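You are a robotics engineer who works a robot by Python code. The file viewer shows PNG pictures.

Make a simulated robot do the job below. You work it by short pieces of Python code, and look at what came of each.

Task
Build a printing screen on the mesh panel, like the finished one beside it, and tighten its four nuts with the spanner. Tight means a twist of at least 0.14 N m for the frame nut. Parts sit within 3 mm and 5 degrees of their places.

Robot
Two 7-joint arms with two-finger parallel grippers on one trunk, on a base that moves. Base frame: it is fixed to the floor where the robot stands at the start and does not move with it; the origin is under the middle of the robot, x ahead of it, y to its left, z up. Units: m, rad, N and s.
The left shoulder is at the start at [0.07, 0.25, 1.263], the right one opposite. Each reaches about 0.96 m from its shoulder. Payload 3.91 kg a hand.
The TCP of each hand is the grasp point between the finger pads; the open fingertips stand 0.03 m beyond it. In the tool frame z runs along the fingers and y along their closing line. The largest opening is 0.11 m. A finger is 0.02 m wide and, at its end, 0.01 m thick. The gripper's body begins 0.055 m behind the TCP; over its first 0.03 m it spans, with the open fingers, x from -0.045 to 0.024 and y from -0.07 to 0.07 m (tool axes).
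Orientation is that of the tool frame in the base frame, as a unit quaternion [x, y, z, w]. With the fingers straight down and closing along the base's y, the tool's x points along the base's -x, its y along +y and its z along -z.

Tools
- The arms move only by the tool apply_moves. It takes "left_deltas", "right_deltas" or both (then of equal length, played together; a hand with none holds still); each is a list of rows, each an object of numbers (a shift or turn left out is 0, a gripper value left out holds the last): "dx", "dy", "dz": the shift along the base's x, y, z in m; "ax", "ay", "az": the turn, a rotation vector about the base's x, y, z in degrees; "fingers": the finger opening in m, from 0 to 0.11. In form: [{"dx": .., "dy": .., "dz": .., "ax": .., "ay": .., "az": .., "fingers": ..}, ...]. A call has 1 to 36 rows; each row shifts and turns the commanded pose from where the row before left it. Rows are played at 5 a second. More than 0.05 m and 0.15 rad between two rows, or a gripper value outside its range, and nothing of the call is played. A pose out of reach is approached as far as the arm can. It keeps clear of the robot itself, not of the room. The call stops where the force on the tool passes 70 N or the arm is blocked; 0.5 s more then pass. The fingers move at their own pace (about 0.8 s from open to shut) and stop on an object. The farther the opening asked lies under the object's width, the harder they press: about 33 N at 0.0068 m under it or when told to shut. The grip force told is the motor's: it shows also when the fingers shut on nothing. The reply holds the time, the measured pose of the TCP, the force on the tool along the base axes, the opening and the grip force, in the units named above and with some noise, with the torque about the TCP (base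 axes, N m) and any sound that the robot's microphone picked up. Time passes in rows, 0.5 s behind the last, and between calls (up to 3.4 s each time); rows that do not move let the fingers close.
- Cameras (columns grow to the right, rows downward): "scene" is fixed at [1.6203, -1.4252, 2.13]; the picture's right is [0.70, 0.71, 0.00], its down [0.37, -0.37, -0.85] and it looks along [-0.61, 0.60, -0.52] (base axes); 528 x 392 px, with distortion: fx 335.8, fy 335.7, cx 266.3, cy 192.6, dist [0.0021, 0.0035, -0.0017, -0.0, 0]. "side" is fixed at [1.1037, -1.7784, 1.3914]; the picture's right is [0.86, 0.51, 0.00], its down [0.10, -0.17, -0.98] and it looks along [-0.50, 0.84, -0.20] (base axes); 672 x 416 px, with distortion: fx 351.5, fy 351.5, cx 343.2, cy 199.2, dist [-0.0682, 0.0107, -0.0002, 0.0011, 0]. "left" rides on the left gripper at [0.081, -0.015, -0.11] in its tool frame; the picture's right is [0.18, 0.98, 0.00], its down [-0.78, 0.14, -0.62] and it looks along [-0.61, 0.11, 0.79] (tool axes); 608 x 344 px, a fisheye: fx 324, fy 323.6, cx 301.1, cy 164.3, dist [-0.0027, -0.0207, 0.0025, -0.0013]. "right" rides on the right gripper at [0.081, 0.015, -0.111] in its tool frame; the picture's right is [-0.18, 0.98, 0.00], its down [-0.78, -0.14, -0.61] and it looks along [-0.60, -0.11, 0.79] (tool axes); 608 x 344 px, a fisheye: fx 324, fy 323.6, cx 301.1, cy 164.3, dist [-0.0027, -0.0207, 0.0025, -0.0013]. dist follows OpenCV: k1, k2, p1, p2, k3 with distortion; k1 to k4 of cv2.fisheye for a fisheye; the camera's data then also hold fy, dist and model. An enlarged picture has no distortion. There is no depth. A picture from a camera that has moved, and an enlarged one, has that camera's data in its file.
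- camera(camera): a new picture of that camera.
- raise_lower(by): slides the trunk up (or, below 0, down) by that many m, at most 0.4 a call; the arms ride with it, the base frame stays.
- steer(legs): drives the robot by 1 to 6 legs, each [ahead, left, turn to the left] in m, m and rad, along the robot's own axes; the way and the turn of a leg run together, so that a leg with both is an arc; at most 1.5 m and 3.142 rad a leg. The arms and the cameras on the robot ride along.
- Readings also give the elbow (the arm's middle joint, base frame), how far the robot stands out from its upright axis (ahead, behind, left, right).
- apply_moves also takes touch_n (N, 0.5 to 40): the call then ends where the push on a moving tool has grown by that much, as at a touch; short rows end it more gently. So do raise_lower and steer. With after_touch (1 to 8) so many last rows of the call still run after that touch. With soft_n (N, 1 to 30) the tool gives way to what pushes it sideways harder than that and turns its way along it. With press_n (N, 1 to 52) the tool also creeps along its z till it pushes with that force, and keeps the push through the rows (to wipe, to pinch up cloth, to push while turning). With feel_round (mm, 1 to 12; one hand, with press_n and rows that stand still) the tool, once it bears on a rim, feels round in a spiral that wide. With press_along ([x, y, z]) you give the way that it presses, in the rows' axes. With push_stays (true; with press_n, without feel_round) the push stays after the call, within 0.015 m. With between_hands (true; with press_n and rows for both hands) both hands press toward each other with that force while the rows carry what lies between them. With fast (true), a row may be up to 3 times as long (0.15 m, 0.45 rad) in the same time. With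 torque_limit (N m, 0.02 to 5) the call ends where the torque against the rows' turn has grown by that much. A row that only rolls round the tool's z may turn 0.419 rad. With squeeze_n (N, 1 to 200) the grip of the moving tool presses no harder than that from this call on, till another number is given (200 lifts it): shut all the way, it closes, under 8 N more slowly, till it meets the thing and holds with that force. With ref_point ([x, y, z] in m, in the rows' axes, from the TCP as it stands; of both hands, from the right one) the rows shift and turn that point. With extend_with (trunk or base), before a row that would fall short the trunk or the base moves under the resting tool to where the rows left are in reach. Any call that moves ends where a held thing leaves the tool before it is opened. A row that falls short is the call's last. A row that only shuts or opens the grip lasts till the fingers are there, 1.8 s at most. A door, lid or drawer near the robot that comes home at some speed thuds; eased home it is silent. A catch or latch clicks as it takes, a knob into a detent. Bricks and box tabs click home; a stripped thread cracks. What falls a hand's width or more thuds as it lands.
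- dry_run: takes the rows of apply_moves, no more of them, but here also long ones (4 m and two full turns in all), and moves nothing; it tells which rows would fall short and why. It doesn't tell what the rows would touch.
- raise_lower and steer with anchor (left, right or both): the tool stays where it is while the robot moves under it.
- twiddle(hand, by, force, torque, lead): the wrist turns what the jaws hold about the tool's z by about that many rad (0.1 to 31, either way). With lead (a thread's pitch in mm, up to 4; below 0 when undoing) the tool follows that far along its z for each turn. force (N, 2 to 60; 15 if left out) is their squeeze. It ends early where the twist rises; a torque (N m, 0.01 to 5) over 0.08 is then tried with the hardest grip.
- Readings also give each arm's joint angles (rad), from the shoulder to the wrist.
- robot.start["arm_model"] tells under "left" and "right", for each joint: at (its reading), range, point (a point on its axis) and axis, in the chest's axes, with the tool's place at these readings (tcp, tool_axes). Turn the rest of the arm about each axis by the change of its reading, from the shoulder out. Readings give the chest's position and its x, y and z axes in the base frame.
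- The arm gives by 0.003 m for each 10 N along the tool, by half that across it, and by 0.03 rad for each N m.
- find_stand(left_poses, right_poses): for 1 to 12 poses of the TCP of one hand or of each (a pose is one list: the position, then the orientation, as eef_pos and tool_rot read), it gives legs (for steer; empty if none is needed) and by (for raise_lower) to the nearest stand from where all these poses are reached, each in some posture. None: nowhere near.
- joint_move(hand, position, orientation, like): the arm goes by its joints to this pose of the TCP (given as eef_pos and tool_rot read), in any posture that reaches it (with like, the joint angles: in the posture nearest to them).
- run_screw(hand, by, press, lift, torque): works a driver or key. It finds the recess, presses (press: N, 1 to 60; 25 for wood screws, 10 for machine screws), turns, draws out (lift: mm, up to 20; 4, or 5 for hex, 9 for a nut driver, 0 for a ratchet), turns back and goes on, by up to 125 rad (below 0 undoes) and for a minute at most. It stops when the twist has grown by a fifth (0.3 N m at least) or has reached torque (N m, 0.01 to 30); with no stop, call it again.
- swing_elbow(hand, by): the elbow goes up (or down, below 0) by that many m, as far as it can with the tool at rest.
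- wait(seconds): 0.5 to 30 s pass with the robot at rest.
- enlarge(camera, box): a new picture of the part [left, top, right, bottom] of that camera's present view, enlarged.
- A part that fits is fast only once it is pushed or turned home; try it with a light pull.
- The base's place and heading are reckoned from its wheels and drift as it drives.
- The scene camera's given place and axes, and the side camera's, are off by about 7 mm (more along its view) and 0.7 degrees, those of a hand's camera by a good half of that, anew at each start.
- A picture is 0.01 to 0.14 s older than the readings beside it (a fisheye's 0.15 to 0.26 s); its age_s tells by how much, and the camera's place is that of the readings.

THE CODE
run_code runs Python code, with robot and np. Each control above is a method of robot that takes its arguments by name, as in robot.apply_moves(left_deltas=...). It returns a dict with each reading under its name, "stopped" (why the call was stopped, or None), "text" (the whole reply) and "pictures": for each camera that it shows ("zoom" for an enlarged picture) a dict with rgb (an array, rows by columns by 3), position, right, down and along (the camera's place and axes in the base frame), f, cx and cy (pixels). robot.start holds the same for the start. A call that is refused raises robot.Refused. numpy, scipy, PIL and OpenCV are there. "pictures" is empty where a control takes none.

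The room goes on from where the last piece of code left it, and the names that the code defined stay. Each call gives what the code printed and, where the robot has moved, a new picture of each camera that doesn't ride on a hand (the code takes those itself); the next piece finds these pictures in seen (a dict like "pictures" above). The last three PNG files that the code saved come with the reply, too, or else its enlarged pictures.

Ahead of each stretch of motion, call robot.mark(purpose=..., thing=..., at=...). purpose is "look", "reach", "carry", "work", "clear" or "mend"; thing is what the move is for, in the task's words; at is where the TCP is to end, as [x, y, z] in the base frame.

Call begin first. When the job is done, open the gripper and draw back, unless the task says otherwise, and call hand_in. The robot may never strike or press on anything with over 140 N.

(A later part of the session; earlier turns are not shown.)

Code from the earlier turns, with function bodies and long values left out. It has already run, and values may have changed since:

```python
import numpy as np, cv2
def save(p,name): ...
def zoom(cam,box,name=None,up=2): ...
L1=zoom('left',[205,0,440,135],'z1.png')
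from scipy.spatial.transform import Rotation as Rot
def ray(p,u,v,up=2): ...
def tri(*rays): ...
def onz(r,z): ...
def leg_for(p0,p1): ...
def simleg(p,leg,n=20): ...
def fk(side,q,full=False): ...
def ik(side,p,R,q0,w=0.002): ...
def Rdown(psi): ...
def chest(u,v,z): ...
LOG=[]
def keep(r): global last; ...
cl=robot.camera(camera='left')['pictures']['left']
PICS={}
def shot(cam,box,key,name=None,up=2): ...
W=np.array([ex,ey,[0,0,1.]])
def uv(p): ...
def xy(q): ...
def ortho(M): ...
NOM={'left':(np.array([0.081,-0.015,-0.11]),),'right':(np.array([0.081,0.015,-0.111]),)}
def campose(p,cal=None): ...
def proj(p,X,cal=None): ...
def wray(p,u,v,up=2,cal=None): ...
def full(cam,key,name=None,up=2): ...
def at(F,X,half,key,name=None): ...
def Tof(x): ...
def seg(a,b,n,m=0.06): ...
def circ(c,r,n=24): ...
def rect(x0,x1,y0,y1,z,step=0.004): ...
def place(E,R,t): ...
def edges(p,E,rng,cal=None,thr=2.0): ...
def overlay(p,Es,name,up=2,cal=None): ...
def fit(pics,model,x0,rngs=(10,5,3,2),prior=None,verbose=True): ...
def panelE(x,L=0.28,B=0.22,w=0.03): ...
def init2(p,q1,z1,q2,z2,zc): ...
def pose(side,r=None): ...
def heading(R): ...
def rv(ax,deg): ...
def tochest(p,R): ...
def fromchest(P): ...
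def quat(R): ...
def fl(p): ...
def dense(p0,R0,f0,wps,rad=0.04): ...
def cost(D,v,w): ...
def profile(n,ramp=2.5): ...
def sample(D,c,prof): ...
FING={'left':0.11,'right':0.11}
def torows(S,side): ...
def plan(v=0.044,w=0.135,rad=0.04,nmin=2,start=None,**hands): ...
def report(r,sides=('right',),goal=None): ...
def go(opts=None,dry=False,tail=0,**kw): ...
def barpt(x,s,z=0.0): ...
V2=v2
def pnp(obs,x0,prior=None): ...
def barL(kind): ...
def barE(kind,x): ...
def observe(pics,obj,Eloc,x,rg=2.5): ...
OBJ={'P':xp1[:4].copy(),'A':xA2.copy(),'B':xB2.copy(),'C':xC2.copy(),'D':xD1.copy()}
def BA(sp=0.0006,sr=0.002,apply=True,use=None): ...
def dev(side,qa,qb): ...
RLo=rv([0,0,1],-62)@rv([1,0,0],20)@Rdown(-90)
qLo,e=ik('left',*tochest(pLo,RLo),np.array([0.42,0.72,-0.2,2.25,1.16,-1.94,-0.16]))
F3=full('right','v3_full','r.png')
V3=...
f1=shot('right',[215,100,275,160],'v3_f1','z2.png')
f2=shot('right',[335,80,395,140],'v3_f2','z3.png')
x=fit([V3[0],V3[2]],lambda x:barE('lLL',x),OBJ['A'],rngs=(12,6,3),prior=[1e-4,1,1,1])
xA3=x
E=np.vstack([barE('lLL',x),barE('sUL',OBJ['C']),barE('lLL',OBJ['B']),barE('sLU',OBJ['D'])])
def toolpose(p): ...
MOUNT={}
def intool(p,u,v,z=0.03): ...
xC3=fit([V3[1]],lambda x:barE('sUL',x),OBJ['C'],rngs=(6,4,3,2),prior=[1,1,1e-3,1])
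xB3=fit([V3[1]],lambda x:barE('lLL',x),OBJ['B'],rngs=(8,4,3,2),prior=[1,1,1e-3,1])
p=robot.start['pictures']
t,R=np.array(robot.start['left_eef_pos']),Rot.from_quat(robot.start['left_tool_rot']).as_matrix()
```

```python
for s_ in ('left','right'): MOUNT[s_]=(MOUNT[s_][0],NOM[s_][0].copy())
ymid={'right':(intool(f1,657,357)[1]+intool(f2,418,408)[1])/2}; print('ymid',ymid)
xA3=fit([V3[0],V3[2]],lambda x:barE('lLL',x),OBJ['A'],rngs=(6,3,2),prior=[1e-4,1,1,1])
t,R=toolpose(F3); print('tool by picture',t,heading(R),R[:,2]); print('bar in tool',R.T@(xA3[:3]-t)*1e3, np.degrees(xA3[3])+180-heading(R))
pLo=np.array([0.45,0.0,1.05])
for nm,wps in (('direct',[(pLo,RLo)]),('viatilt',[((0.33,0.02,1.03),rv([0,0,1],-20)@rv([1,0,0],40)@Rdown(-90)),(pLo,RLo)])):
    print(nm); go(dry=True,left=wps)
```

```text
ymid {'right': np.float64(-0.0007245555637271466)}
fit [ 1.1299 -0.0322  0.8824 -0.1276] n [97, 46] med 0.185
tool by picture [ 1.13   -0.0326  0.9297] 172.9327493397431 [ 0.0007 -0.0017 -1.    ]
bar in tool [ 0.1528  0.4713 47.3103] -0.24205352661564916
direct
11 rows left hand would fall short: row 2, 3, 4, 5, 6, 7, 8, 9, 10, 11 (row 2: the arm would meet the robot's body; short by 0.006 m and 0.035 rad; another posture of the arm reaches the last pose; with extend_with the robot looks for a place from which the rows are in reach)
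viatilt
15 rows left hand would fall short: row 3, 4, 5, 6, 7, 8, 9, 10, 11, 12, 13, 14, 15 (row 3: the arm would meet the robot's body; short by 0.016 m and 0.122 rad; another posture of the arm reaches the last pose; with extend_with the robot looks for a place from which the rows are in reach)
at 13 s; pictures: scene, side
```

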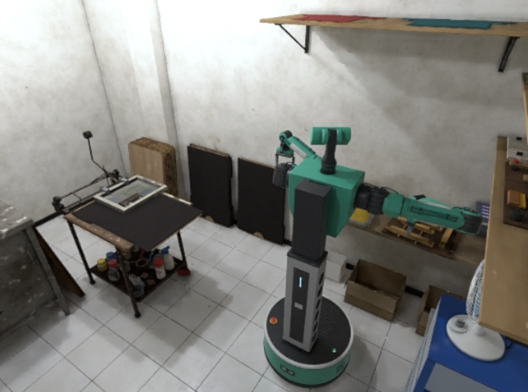

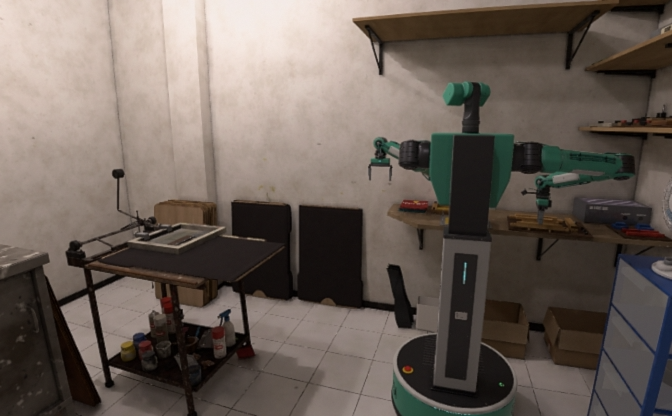

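```python
ql=np.array(last['left_joint angles'])
def fkw(side,q):
    p,R=fk(side,q); C=np.array(last['chest axes']); return fromchest(p),W@C.T@R
def jpath(side,qs,n=5):
    out=[]
    for qa,qb in zip(qs[:-1],qs[1:]):
        for t in np.linspace(0,1,n+1)[1:]: out.append(fkw(side,qa+(qb-qa)*t))
    return out
for nm,qt in (('near',qLo),('wide',np.array([0.61,1.03,-0.54,2.25,1.32,-1.6,-0.04]))):
    wps=jpath('left',[ql,np.array(qt)]); print(nm,[w[0].round(2) for w in wps]); go(dry=True,left=wps)
for nm,wps in (('out1',[((0.16,0.03,1.10),rv([0,1,0],25)@rv([1,0,0],25)@Rdown(-90))]),
               ('out2',[((0.16,0.03,1.10),rv([0,1,0],25)@rv([1,0,0],25)@Rdown(-90)),((0.22,0.08,1.08),rv([1,0,0],55)@Rdown(-90)),(pLo,RLo)]),
               ('out3',[((0.20,0.10,1.12),rv([1,0,0],45)@Rdown(-90)),((0.30,0.12,1.10),rv([0,0,1],-30)@rv([1,0,0],55)@Rdown(-90)),(pLo,RLo)])):
    print(nm); go(dry=True,left=wps)
```

```text
near [array([0.19, 0.05, 1.17]), array([0.19, 0.09, 1.24]), array([0.27, 0.12, 1.25]), array([0.37, 0.1 , 1.17]), array([ 0.45, -0.  ,  1.05])]
Traceback (most recent call last):
  File "code26", line 10, in <module>
    wps=jpath('left',[ql,np.array(qt)]); print(nm,[w[0].round(2) for w in wps]); go(dry=True,left=wps)
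                                                                                 ~~^^^^^^^^^^^^^^^^^^^
  File "code15", line 63, in go
    print(len(list(rows.values())[0]),'rows',robot.dry_run(**rows)['text']); return
                                             ~~~~~~~~~~~~~^^^^^^^^
Refused: the rows must be a list of 1 to 36 entries
at 13 s; pictures: none, as the robot has not moved
```

```python
for nm,qt in (('near',qLo),('wide',np.array([0.61,1.03,-0.54,2.25,1.32,-1.6,-0.04]))):
    wps=jpath('left',[ql,np.array(qt)]); print(nm,[w[0].round(2) for w in wps],[w[1][:,2].round(2) for w in wps]); go(dry=True,left=wps,v=0.09,w=0.3)
for nm,wps in (('out1',[((0.16,0.03,1.10),rv([0,1,0],25)@rv([1,0,0],25)@Rdown(-90))]),
               ('out2',[((0.16,0.03,1.10),rv([0,1,0],25)@rv([1,0,0],25)@Rdown(-90)),((0.22,0.08,1.08),rv([1,0,0],55)@Rdown(-90)),(pLo,RLo)]),
               ('out3',[((0.20,0.10,1.12),rv([1,0,0],45)@Rdown(-90)),((0.30,0.12,1.10),rv([0,0,1],-30)@rv([1,0,0],55)@Rdown(-90)),(pLo,RLo)])):
    print(nm); go(dry=True,left=wps,v=0.06,w=0.2)
```

```text
near [array([0.19, 0.05, 1.17]), array([0.19, 0.09, 1.24]), array([0.27, 0.12, 1.25]), array([0.37, 0.1 , 1.17]), array([ 0.45, -0.  ,  1.05])] [array([-0.27,  0.37, -0.89]), array([-0.37,  0.65, -0.67]), array([-0.19,  0.79, -0.58]), array([ 0.11,  0.66, -0.74]), array([ 0.3 ,  0.16, -0.94])]
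19 rows left hand would fall short: row 13, 14, 15, 16, 17, 18, 19 (row 13: the arm would meet the robot's body; short by 0.031 m and 0.105 rad; another posture of the arm reaches the last pose; with extend_with the robot looks for a place from which the rows are in reach)
wide [array([0.16, 0.05, 1.22]), array([0.17, 0.09, 1.34]), array([0.28, 0.14, 1.35]), array([0.4 , 0.12, 1.22]), array([ 0.45, -0.  ,  1.05])] [array([-0.41,  0.43, -0.8 ]), array([-0.53,  0.74, -0.43]), array([-0.25,  0.91, -0.32]), array([ 0.1 ,  0.78, -0.62]), array([ 0.28,  0.19, -0.94])]
20 rows left hand would fall short: row 15, 16, 17, 18, 19, 20 (row 15: the arm would meet the robot's body; short by 0.049 m and 0.157 rad; another posture of the arm reaches the last pose; with extend_with the robot looks for a place from which the rows are in reach)
out1
6 rows every row is in reach
out2
16 rows left hand would fall short: row 14, 15, 16 (row 14: the arm would meet the robot's body; short by 0.008 m and 0.035 rad; another posture of the arm reaches the last pose; with extend_with the robot looks for a place from which the rows are in reach)
out3
14 rows left hand would fall short: row 10, 13, 14 (row 10: the arm would meet the robot's body; short by 0.012 m and 0.052 rad; another posture of the arm reaches the last pose; with extend_with the robot looks for a place from which the rows are in reach)
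at 13 s; pictures: scene, side
```

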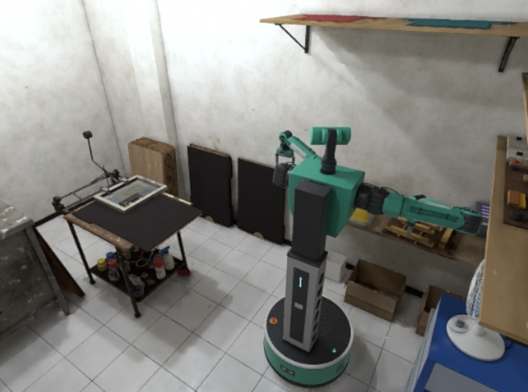

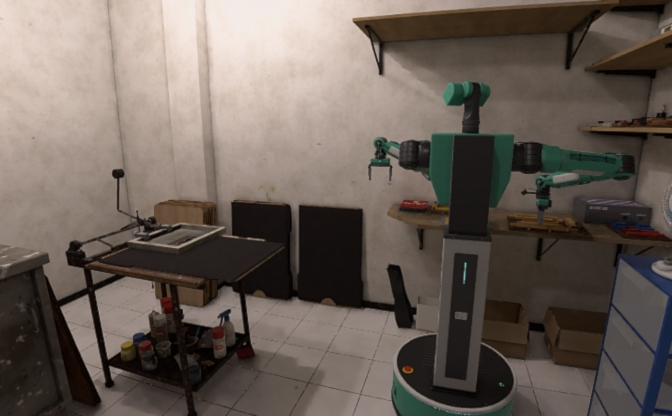

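```python
res_=[]
for p in ((0.22,0.10,1.12),(0.22,0.12,1.18),(0.18,0.10,1.15),(0.25,0.15,1.12)):
  for tl in (35,55,75):
    for yw in (0,15,-15):
        R=rv([0,0,1],yw)@rv([1,0,0],tl)@Rdown(-90)
        q,e=ik('left',*tochest(np.array(p),R),ql+np.array([0,0,0.3,0,0,0,0]))
        if e<1e-3: res_.append((round(dev('left',q,qLo)[0],3),p,tl,yw,q.round(2),fromchest(fk('left',q,True)[2][3]).round(2)))
for x in sorted(res_,key=lambda x:x[0])[:12]: print(x)
```

```text
(np.float64(0.15), (0.25, 0.15, 1.12), 55, 15, array([ 0.96, -0.4 ,  0.99,  2.03, -0.33, -1.52, -0.92]), array([ 0.61, -0.08,  1.06]))
(np.float64(0.153), (0.25, 0.15, 1.12), 35, 15, array([ 1.19, -0.4 ,  1.1 ,  1.89, -0.78, -1.65, -0.97]), array([ 0.61, -0.04,  1.14]))
(np.float64(0.154), (0.22, 0.1, 1.12), 75, -15, array([ 1.06, -0.2 ,  1.38,  2.  ,  0.26, -2.01, -1.39]), array([ 0.53, -0.05,  1.08]))
(np.float64(0.154), (0.25, 0.15, 1.12), 75, 15, array([ 0.76, -0.4 ,  0.95,  2.09,  0.1 , -1.26, -0.92]), array([ 0.61, -0.13,  1.  ]))
(np.float64(0.155), (0.22, 0.12, 1.18), 35, -15, array([ 1.51, -0.26,  1.33,  1.82, -0.95, -1.91, -1.65]), array([ 0.55, -0.01,  1.25]))
(np.float64(0.157), (0.22, 0.12, 1.18), 55, 15, array([ 1.27, -0.4 ,  1.2 ,  2.08, -0.52, -1.6 , -1.16]), array([ 0.61, -0.04,  1.16]))
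(np.float64(0.16), (0.22, 0.12, 1.18), 35, 0, array([ 1.49, -0.32,  1.31,  1.88, -0.95, -1.77, -1.42]), array([ 0.58, -0.01,  1.24]))
(np.float64(0.16), (0.22, 0.12, 1.18), 75, 15, array([ 1.05, -0.4 ,  1.15,  2.16, -0.02, -1.47, -1.11]), array([ 0.61, -0.07,  1.09]))
(np.float64(0.161), (0.22, 0.12, 1.18), 35, 15, array([ 1.46, -0.39,  1.27,  1.92, -0.99, -1.63, -1.16]), array([ 0.6 , -0.02,  1.23]))
(np.float64(0.172), (0.18, 0.1, 1.15), 35, -15, array([ 1.48, -0.16,  1.38,  1.8 , -0.91, -1.92, -1.73]), array([ 0.52, -0.  ,  1.23]))
(np.float64(0.173), (0.25, 0.15, 1.12), 75, 0, array([ 1.04, -0.4 ,  1.29,  2.04,  0.15, -1.59, -1.31]), array([ 0.61, -0.07,  1.08]))
(np.float64(0.178), (0.22, 0.12, 1.18), 55, -15, array([ 1.55, -0.25,  1.49,  1.93, -0.63, -1.93, -1.73]), array([ 0.55, -0.  ,  1.26]))
at 13 s; pictures: none, as the robot has not moved
```

```python
def rel(side,dp=(0,0,0),dR=None):
    p,R=pose(side); return p+np.array(dp),(R if dR is None else dR@R)
def fingers(side,f,opts=None,n=1):
    r=keep(robot.apply_moves(**{side+'_deltas':[{'fingers':float(f)}]*n},**(opts or {}))); FING[side]=f; report(r,(side,)); return r
t,R=toolpose(F3); d=R@np.array([0.0001,0.0012,0.0258])
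pg,Rg=rel('right',d,rv([0,0,1],-0.24))
lw=((0.17,0.05,1.10),rv([0,1,0],15)@rv([1,0,0],35)@Rdown(-90))
go(dry=True,left=[lw],right=[(pg,Rg)])
robot.mark(purpose='reach',thing='front long bar',at=fl(pg))
r=go(left=[lw],right=[(pg,Rg)])
r=fingers('right',0.0)
F4=full('right','v4_full','r.png')
V4=[shot('right',[215,20,405,210],'v4_A','z1.png'),shot('right',[440,20,608,240],'v4_CB','z2.png'),shot('right',[235,0,355,100],'v4_A2')]
```

```text
8 rows every row is in reach
left [0.1694 0.049  1.1005] hd -100.43 zax [-0.2128  0.5711 -0.7928] F [ 0.4 -0.6 -0.2] T [ 0.05 -0.    0.01] w 0.11 g 0.1  err mm [-0.5522 -0.9854  0.5   ] deg [-0.2072  0.1242 -0.0971] 
   q [1.223, -0.279, 1.278, 2.08, -0.71, -1.709, -1.656] elb [ 0.5609 -0.0298  1.1419]
right [ 1.1283 -0.0301  0.9021] hd 172.92 zax [-0.0004 -0.002  -1.    ] F [-0.5 -0.5 -1. ] T [-0.04 -0.02 -0.02] w 0.0506 g 0.0  err mm [-2.188   1.6238 -1.298 ] deg [ 0.   -0.    0.24] 
   q [1.173, 1.365, -1.628, 2.08, -1.874, 1.227, -0.663] elb [ 1.3563 -0.2921  1.2258]
  t 15.9 chest z 1.2654 {'stopped': None, "left joints allow a turn about the tool's z of": [3.316, -5.934], "right joints allow a turn about the tool's z of": [3.665, -2.269]}
right [ 1.13   -0.0303  0.9035] hd 172.58 zax [-0.0004 -0.002  -1.    ] F [-0.3 -0.8  0. ] T [-0.04  0.05  0.01] w 0.0295 g 33.3  
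   q [1.171, 1.367, -1.627, 2.08, -1.874, 1.225, -0.658] elb [ 1.3569 -0.2948  1.2257]
  t 16.8 chest z 1.2654 {'stopped': None, 'left_mean force': [0.06, 0.2, 0.06], 'right_mean force': [-0.14, 0.0, 0.09], "right joints allow a turn about the tool's z of": [3.665, -2.269]}
at 17 s; pictures: scene, side, r.png, z1.png, z2.png
```

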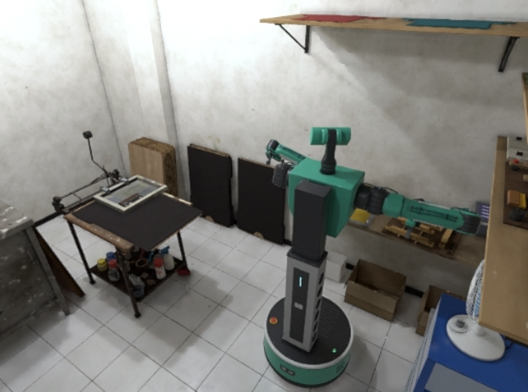

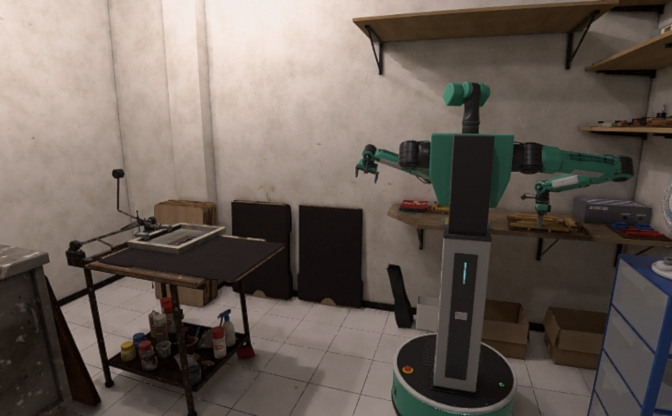

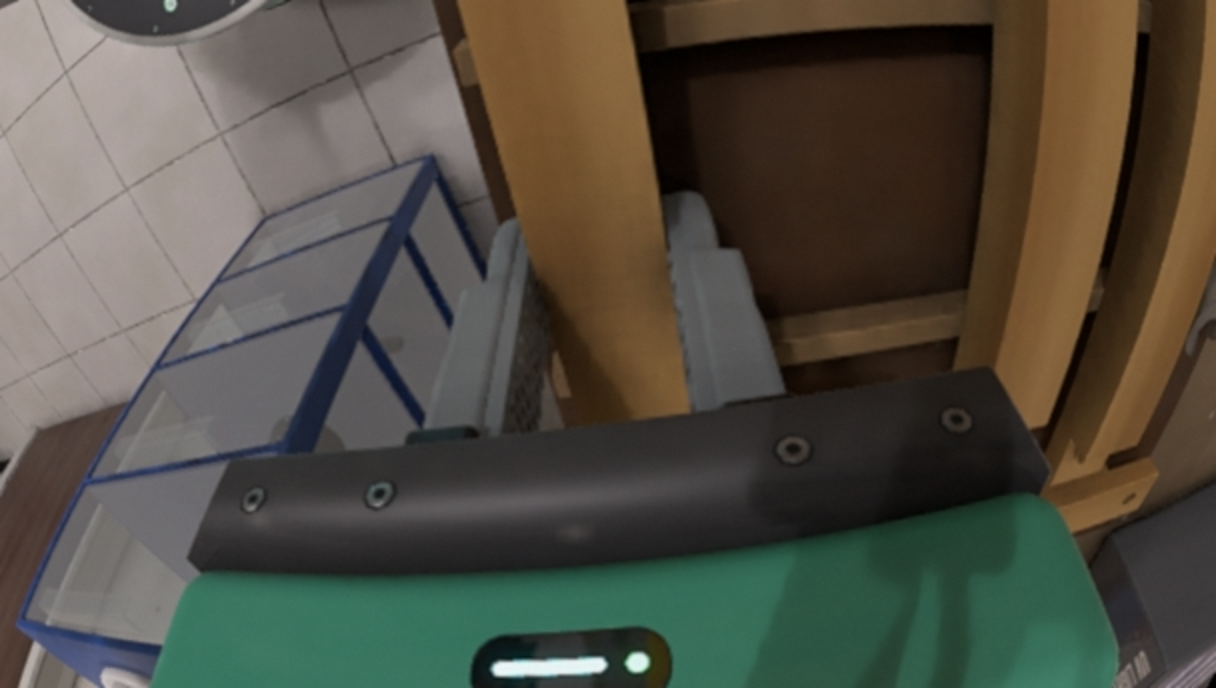

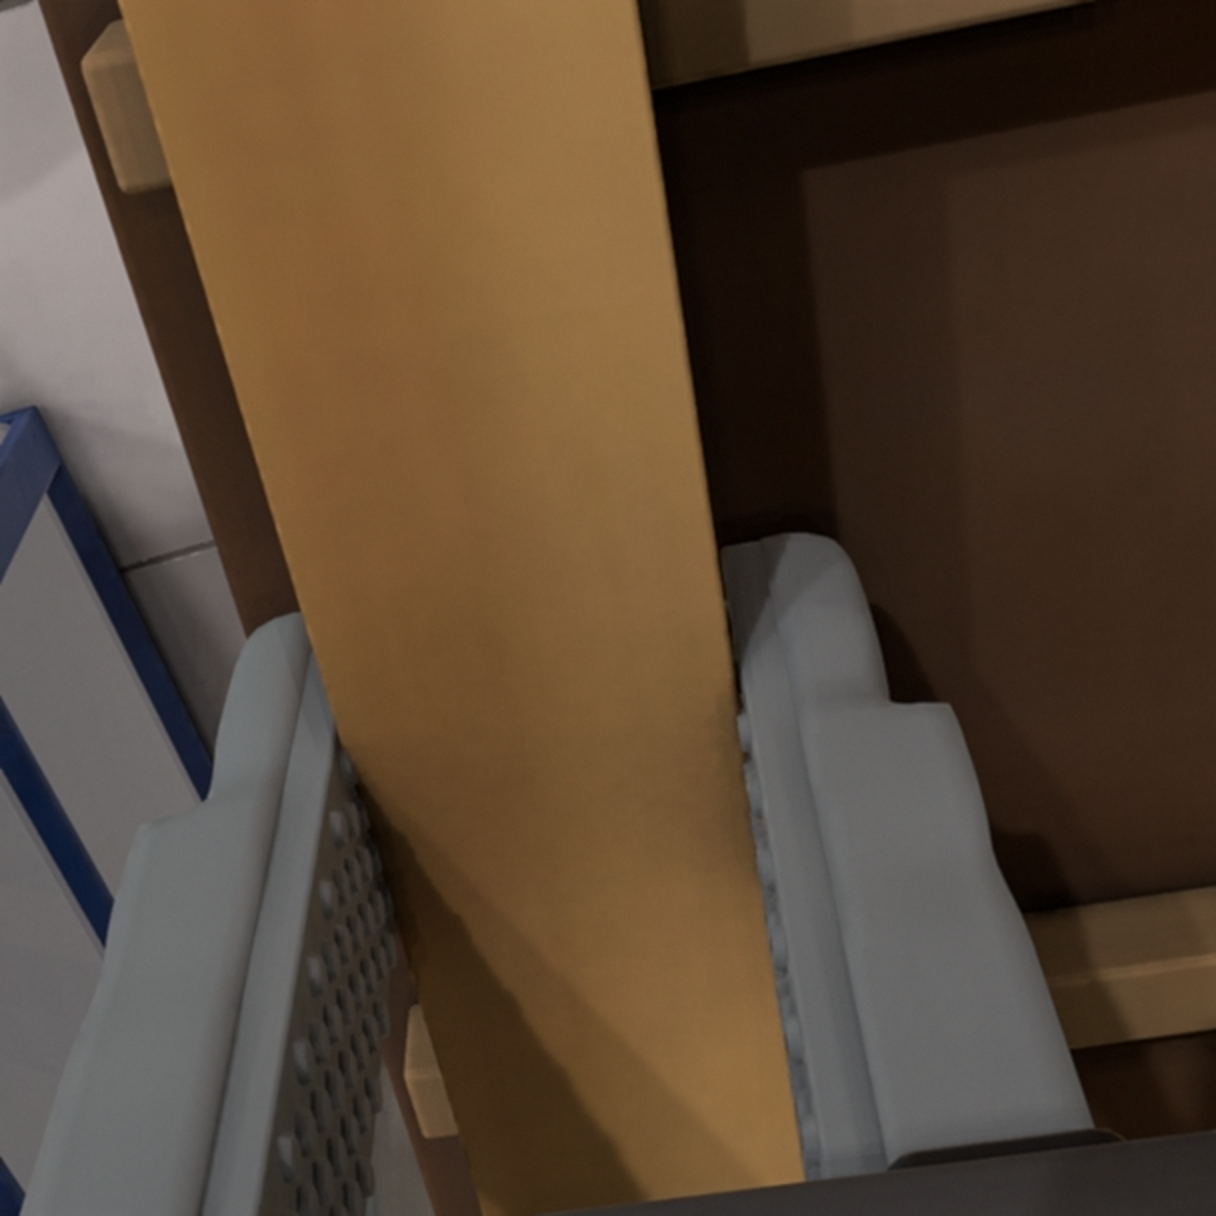

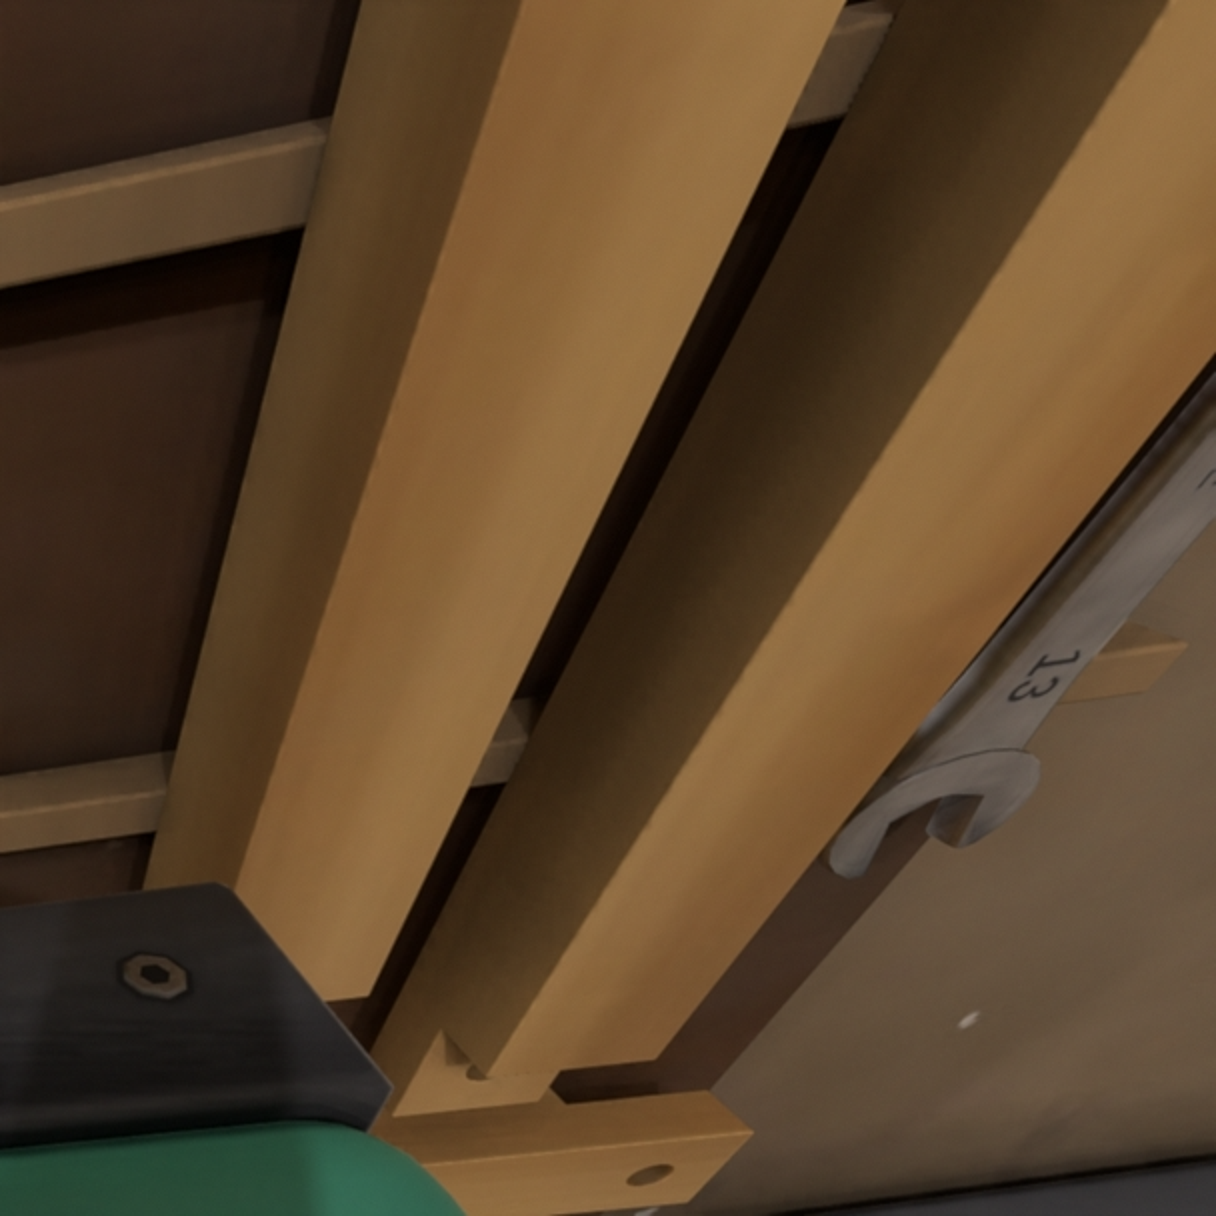

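```python
def slatL(s1,s2,y0=0.02,y1=0.10): return np.vstack([seg((s,y0,-0.012),(s,y1,-0.012),30) for s in (s1,s2)])
# far top edges of the two slats, in the frame of bar A as it lay
def inobj(X,x): R,t=Tof(x); return R.T@(X-t)
pa=PICS['v2_A']; xA2=fit(V2,lambda x:barE('lLL',x),OBJ['A'],rngs=(6,4,3,2))
print([inobj(onz(wray(pa,*q),xA2[2]-0.012),xA2)*1e3 for q in ((620,398),(1040,326),(680,803),(860,775))])
ss=[inobj(onz(wray(pa,*q),xA2[2]-0.012),xA2)[0] for q in ((620,398),(680,803))]
y=fit([pa],lambda y:place(slatL(y[0],y[1],0.02,0.075),*Tof(list(xA2[:3])+[xA2[3]+y[2]])),ss+[0],rngs=(4,2),prior=[1,1,1e-3]); SL=y[:2]
V4.append(shot('right',[310,0,490,200],'v4_sl'))
xs=fit([V4[0],V4[3]],lambda x:np.vstack([barE('lLL',x)[:166],place(slatL(SL[0],SL[1],0.03,0.095),*Tof(x))]),OBJ['A'],rngs=(14,8,4,2))
overlay(V4[3],np.vstack([barE('lLL',xs),place(slatL(*SL),*Tof(xs))]),'z1.png')
t,R=toolpose(F4); print('bar in tool',R.T@(xs[:3]-t)*1e3, np.degrees(xs[3])+180-heading(R))
HA=(R.T@Tof(xs)[0],R.T@(xs[:3]-t))
robot.mark(purpose='reach',thing='mesh panel (left hand ready beside it, elbow clear of it)',at=fl(pLo))
try:
    r=keep(robot.joint_move(hand='left',position=fl(pLo),orientation=quat(RLo),like=[float(v) for v in qLo])); report(r,('left','right'),{'left':(pLo,RLo)})
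except robot.Refused as e: print('refused',e)
```

```text
fit [ 1.1307 -0.0317  0.8813 -0.1257] n [232, 0, 107, 59, 0, 0, 0, 0] med 0.113
[array([-45.9115,  18.0781, -12.    ]), array([-45.1524, 103.2856, -12.    ]), array([ 54.8203,  19.3536, -12.    ]), array([ 54.704 ,  62.8725, -12.    ])]
fit [-0.0456  0.0546  0.0002] n [58] med 0.032
fit [ 1.13   -0.0322  0.8803 -0.1286] n [74, 97] med 0.352
bar in tool [-0.9323 -1.0395 22.2282] 0.05197811703618527
left [ 0.4491 -0.0007  1.0504] hd -152.12 zax [ 0.2991  0.1665 -0.9396] F [0.6 0.2 0.5] T [0.01 0.01 0.02] w 0.11 g 0.1  err mm [-0.9239 -0.701   0.4   ] deg [0.355  0.1699 0.0234] 
   q [0.552, 0.983, -0.461, 2.241, 1.326, -1.653, -0.183] elb [ 0.1418 -0.2625  1.0842]
right [ 1.1287 -0.0307  0.9031] hd 172.58 zax [ 0.0016 -0.0024 -1.    ] F [ 0.5 -1.  -0.1] T [-0.02  0.02  0.01] w 0.0295 g 32.7  
   q [1.169, 1.363, -1.628, 2.075, -1.878, 1.222, -0.658] elb [ 1.3573 -0.2926  1.2275]
  t 21.5 chest z 1.2679 {'stopped': None}
at 21 s; pictures: scene, side, z1.png
```

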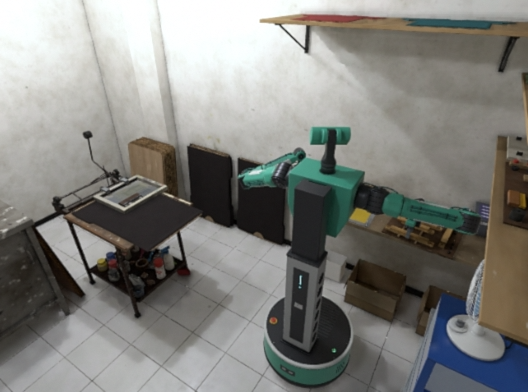

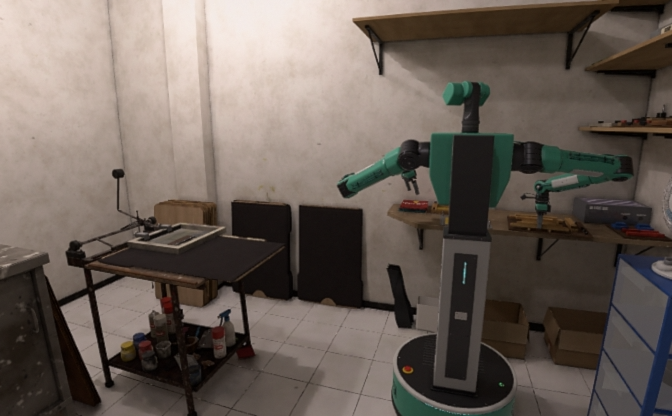

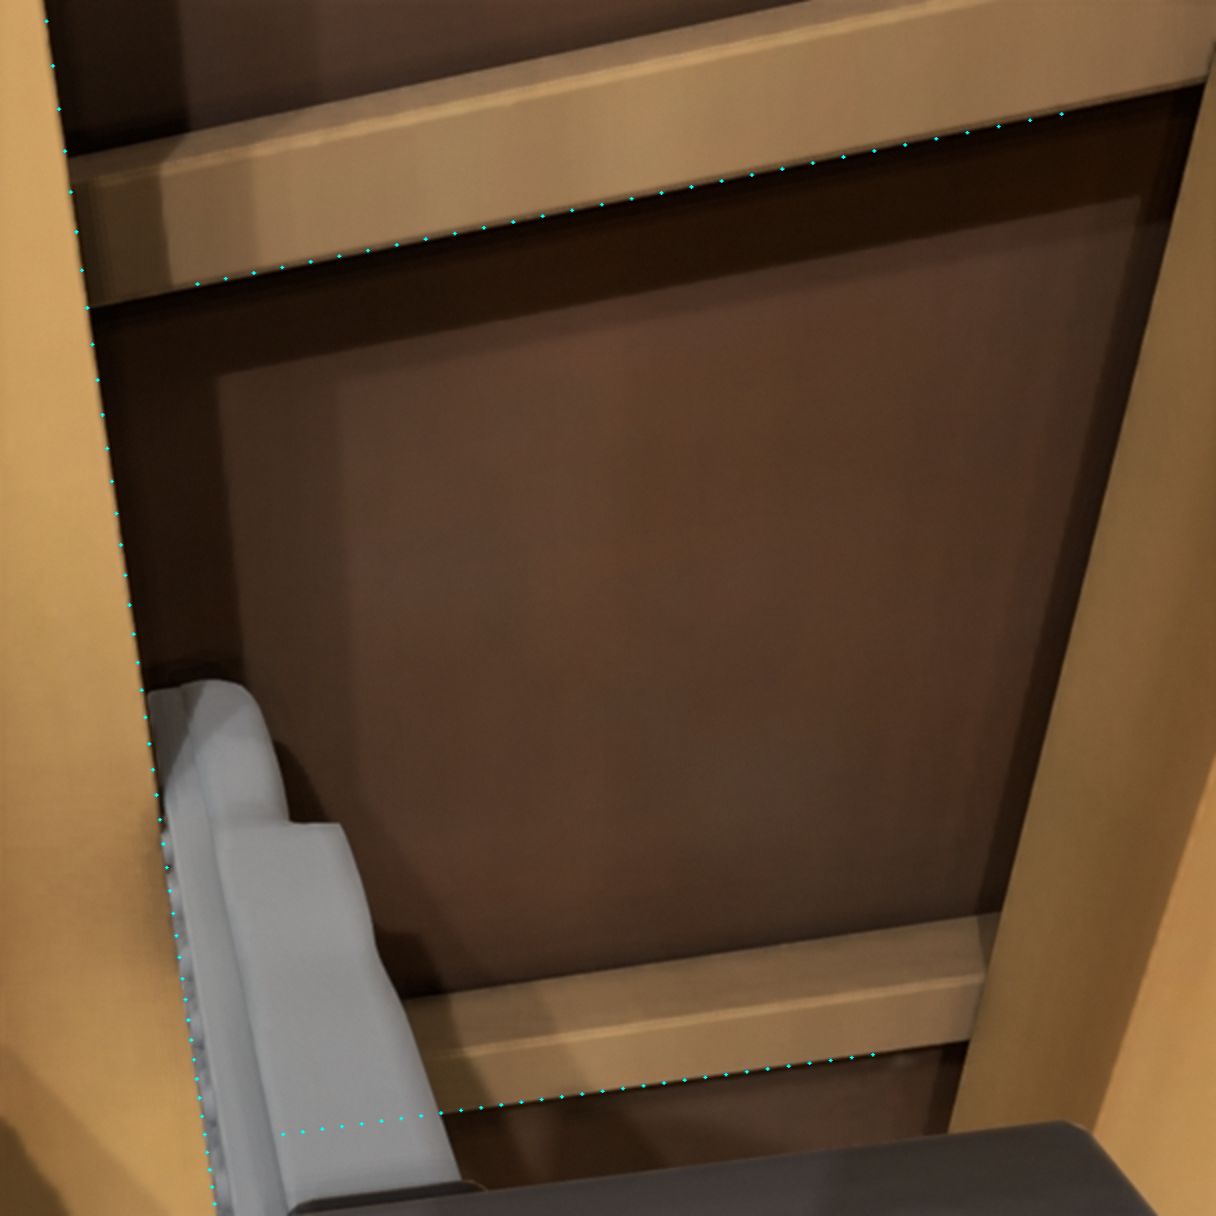

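```python
G5=full('left','g5_full','l.png')
xp=OBJ['P']
def stud(n,h=0.036,x=None):
    x=OBJ['P'] if x is None else x; R,t=Tof(x); return R@np.array([0.125*(1 if n[1]=='R' else -1),0.095*(1 if n[0]=='F' else -1),h])+t
for n in ('NL','NR','FL','FR'): print(n,stud(n),proj(G5,stud(n)))
g=shot('left',[120,30,400,210],'g5_P','z1.png'); at(G5,stud('NL',0.02),40,'g5_NL','z2.png')
```

```text
NL [ 0.6306 -0.024   0.8886] [192.0045  94.9349]
NR [ 0.8806 -0.0252  0.8886] [141.5305 176.9842]
FL [0.6315 0.166  0.8886] [323.4373 159.4687]
FR [0.8815 0.1648 0.8886] [235.9342 212.5209]
at 21 s; pictures: l.png, z1.png, z2.png
```

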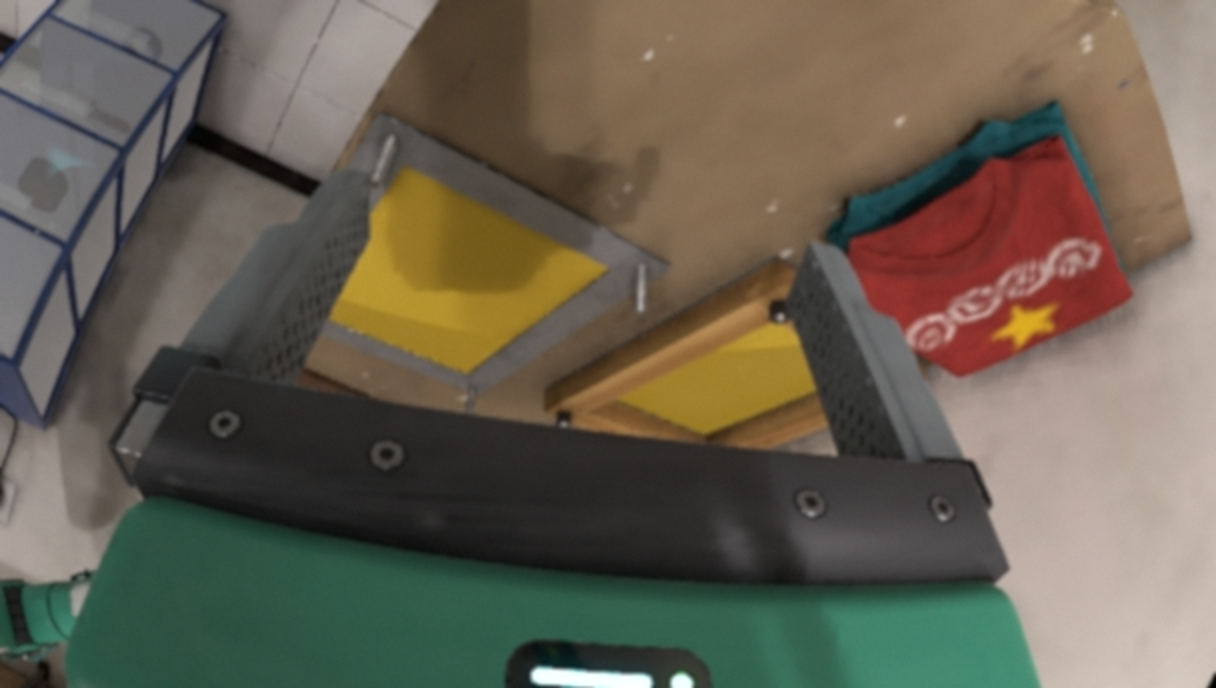

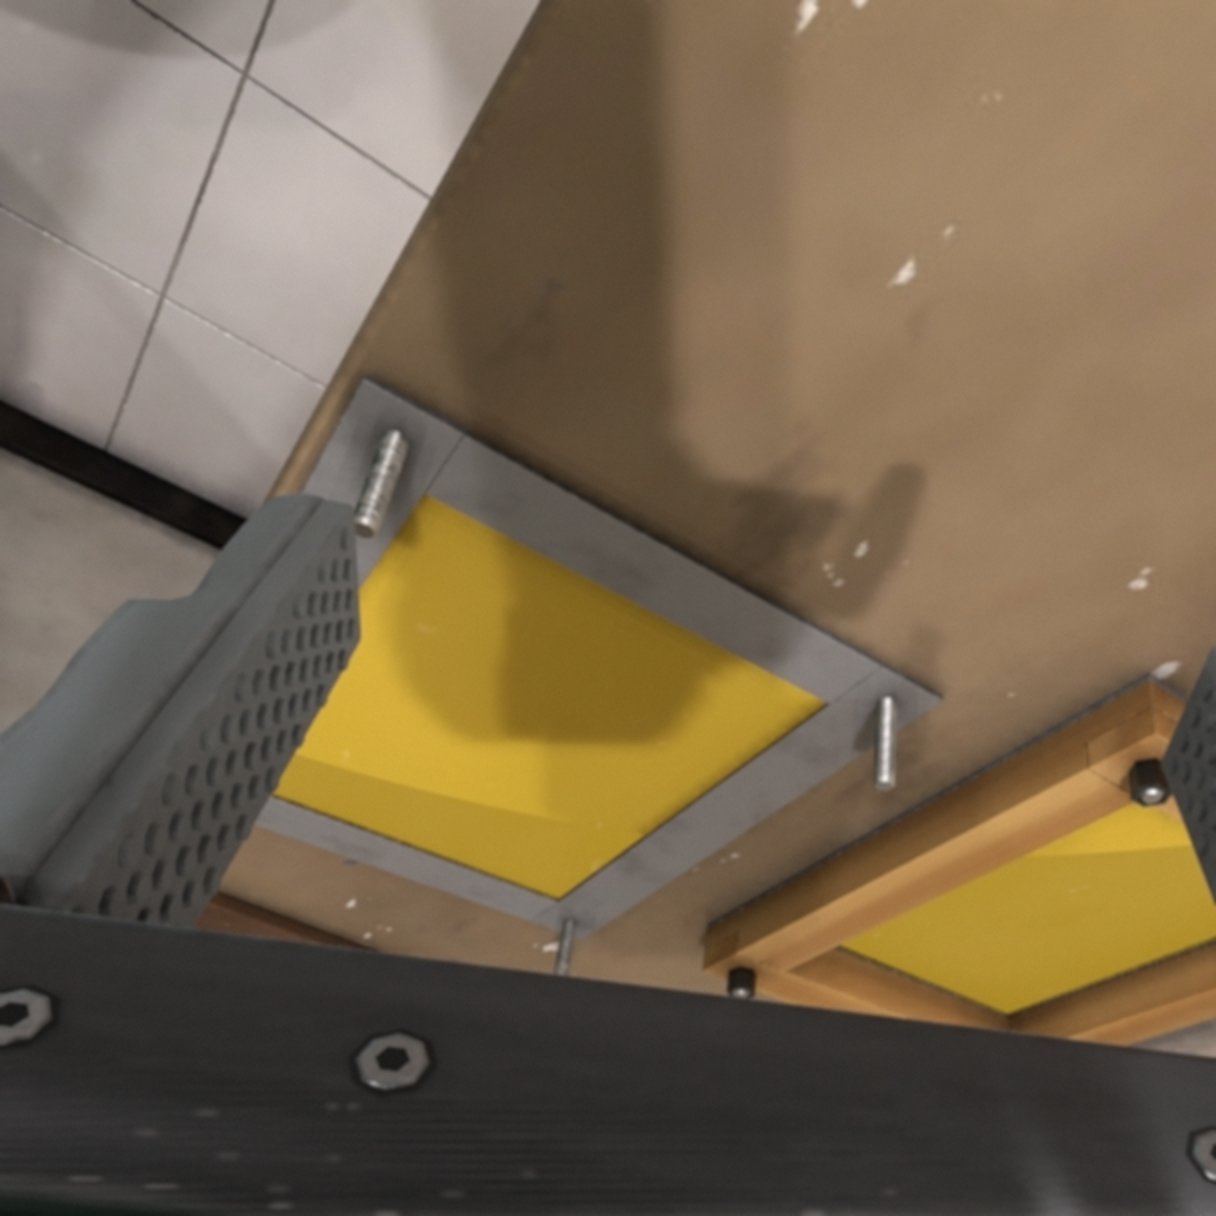

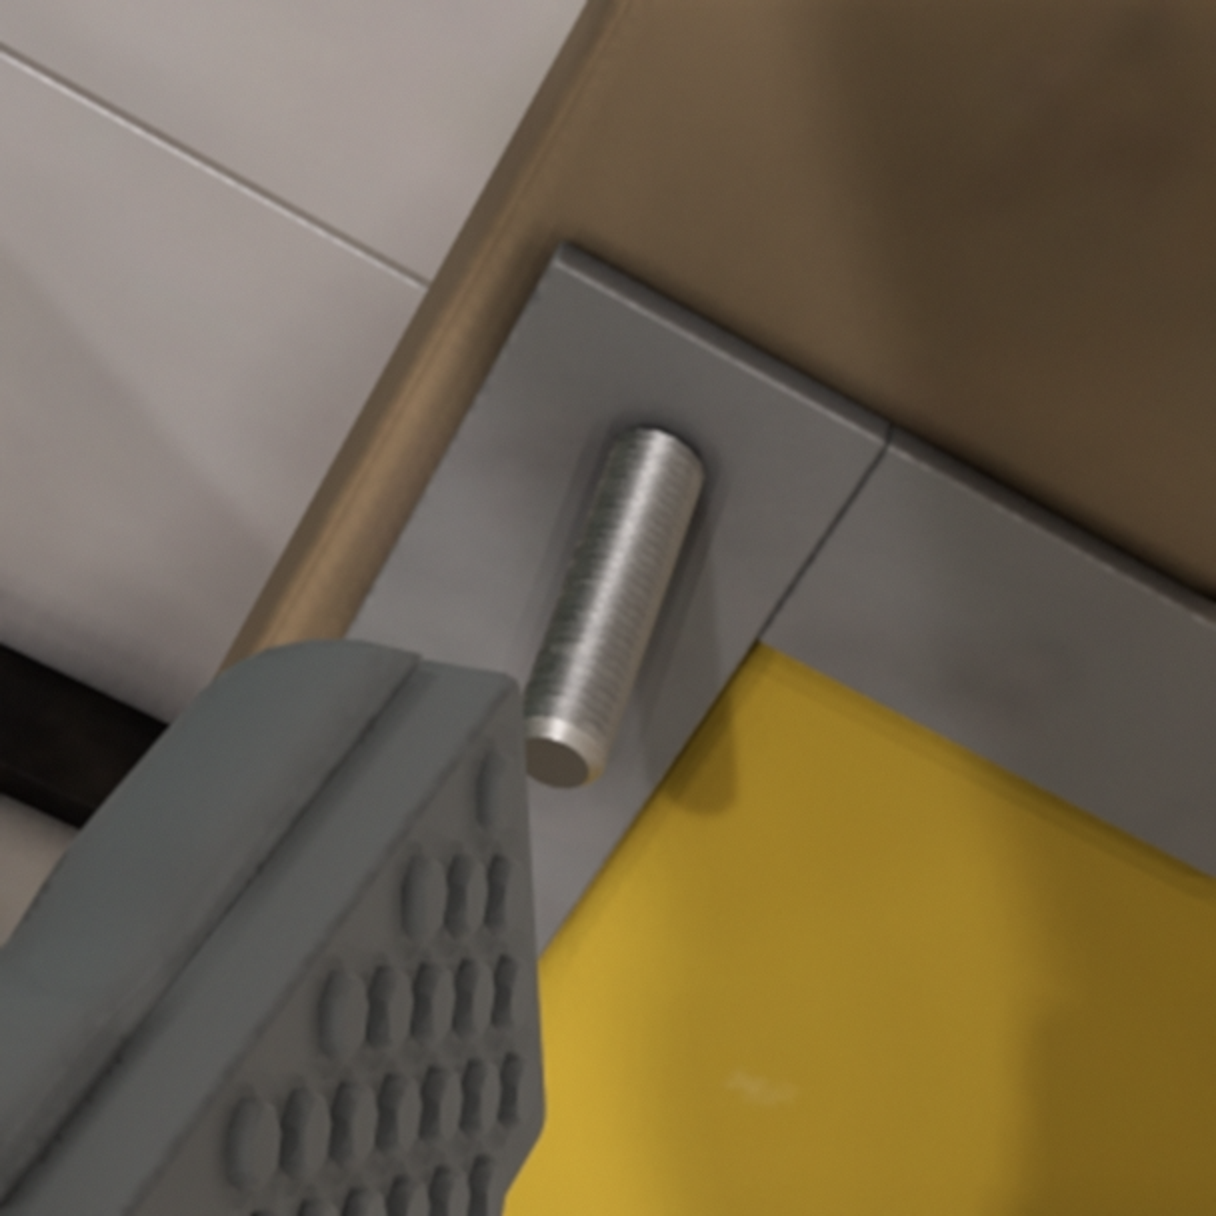

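```python
def avgpose(L): return np.mean([a[0] for a in L],0), ortho(np.sum([a[1] for a in L],0))
CMD={'right':avgpose([pose('right',r_) for r_ in LOG[-2:]]+[toolpose(F4),toolpose(full('right','v5_full'))]),'left':(pLo.copy(),RLo.copy())}
print(CMD['right'][0],heading(CMD['right'][1]))
def go(opts=None,dry=False,tail=0,**kw):
    rows,goal=plan(start=CMD,**kw)
    for k in rows: rows[k]=rows[k]+[{} for _ in range(tail)]
    if dry:
        print(len(list(rows.values())[0]),'rows',robot.dry_run(**rows)['text']); return
    r=keep(robot.apply_moves(**rows,**(opts or {})))
    for s in goal:
        FING[s]=goal[s][2]
        off=np.linalg.norm(pose(s)[0]-goal[s][0])
        CMD[s]=(goal[s][0],goal[s][1]) if (r['stopped'] is None and off<0.006) else pose(s)
    report(r,tuple(goal),goal); return r
def rel(side,dp=(0,0,0),dR=None):
    p,R=CMD[side]; return p+np.array(dp),(R if dR is None else dR@R)
def toolfor(H,Robj,tobj):   # tool pose that puts the held thing at this pose
    R=Robj@H[0].T; return tobj-R@H[1],R
Rp,tp=Tof(OBJ['P'])
def slot(n,dz=0.0):
    loc,yaw={'A':((0,-0.095),0),'B':((0,0.095),0),'C':((-0.125,0),90),'D':((0.125,0),-90)}[n]
    Rp,tp=Tof(OBJ['P']); return Rp@rv([0,0,1],yaw),Rp@np.array([loc[0],loc[1],0.012+dz])+tp
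ph,Rh=toolfor(HA,*slot('A',0.042)); print(ph,heading(Rh))
RLo2=rv([0,0,1],-76)@rv([1,0,0],29)@Rdown(-90); pLo2=pLo+[0.01,0.0,0.0]
p0=CMD['right'][0]
wps=[(p0+[0,0,0.06],None),(ph+[0,0,0.035],Rh),(ph,Rh)]
go(dry=True,right=wps,left=[(pLo2,RLo2)])
robot.mark(purpose='carry',thing='front long bar onto the front studs',at=fl(ph-[0,0,0.042]))
r=go(right=wps,left=[(pLo2,RLo2)],rad=0.03,v=0.04)
F6=full('right','v6_full','r.png'); G6=full('left','g6_full','l.png')
```

```text
[ 1.1291 -0.0307  0.9031] 172.57244185818502
[ 0.7547 -0.0235  0.9288] 179.6890908157013
13 rows every row is in reach
right [ 0.7551 -0.0248  0.9297] hd 179.83 zax [ 0.0003  0.002  -1.    ] F [ 0.4 -0.7  0. ] T [0.   0.01 0.  ] w 0.0295 g 32.9  err mm [ 0.3574 -1.3176  0.8932] deg [ 0.2398 -0.0495  0.1392] 
   q [1.239, 0.456, -1.62, 2.014, -1.929, 1.525, 0.021] elb [ 1.1267 -0.0422  1.1459]
left [ 0.4577 -0.0003  1.0487] hd -166.08 zax [ 0.4726  0.1162 -0.8736] F [0.8 0.1 0.4] T [0. 0. 0.] w 0.11 g 0.1  err mm [-2.2985 -0.3358 -1.3   ] deg [-0.0173 -0.1321 -0.1024] 
   q [0.482, 0.993, -0.391, 2.197, 1.478, -1.538, -0.487] elb [ 0.1384 -0.2801  1.0745]
  t 25.4 chest z 1.2669 {'stopped': None, "left joints allow a turn about the tool's z of": [2.443, -3.491], "right joints allow a turn about the tool's z of": [3.142, -3.142]}
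at 25 s; pictures: scene, side, r.png, l.png
```

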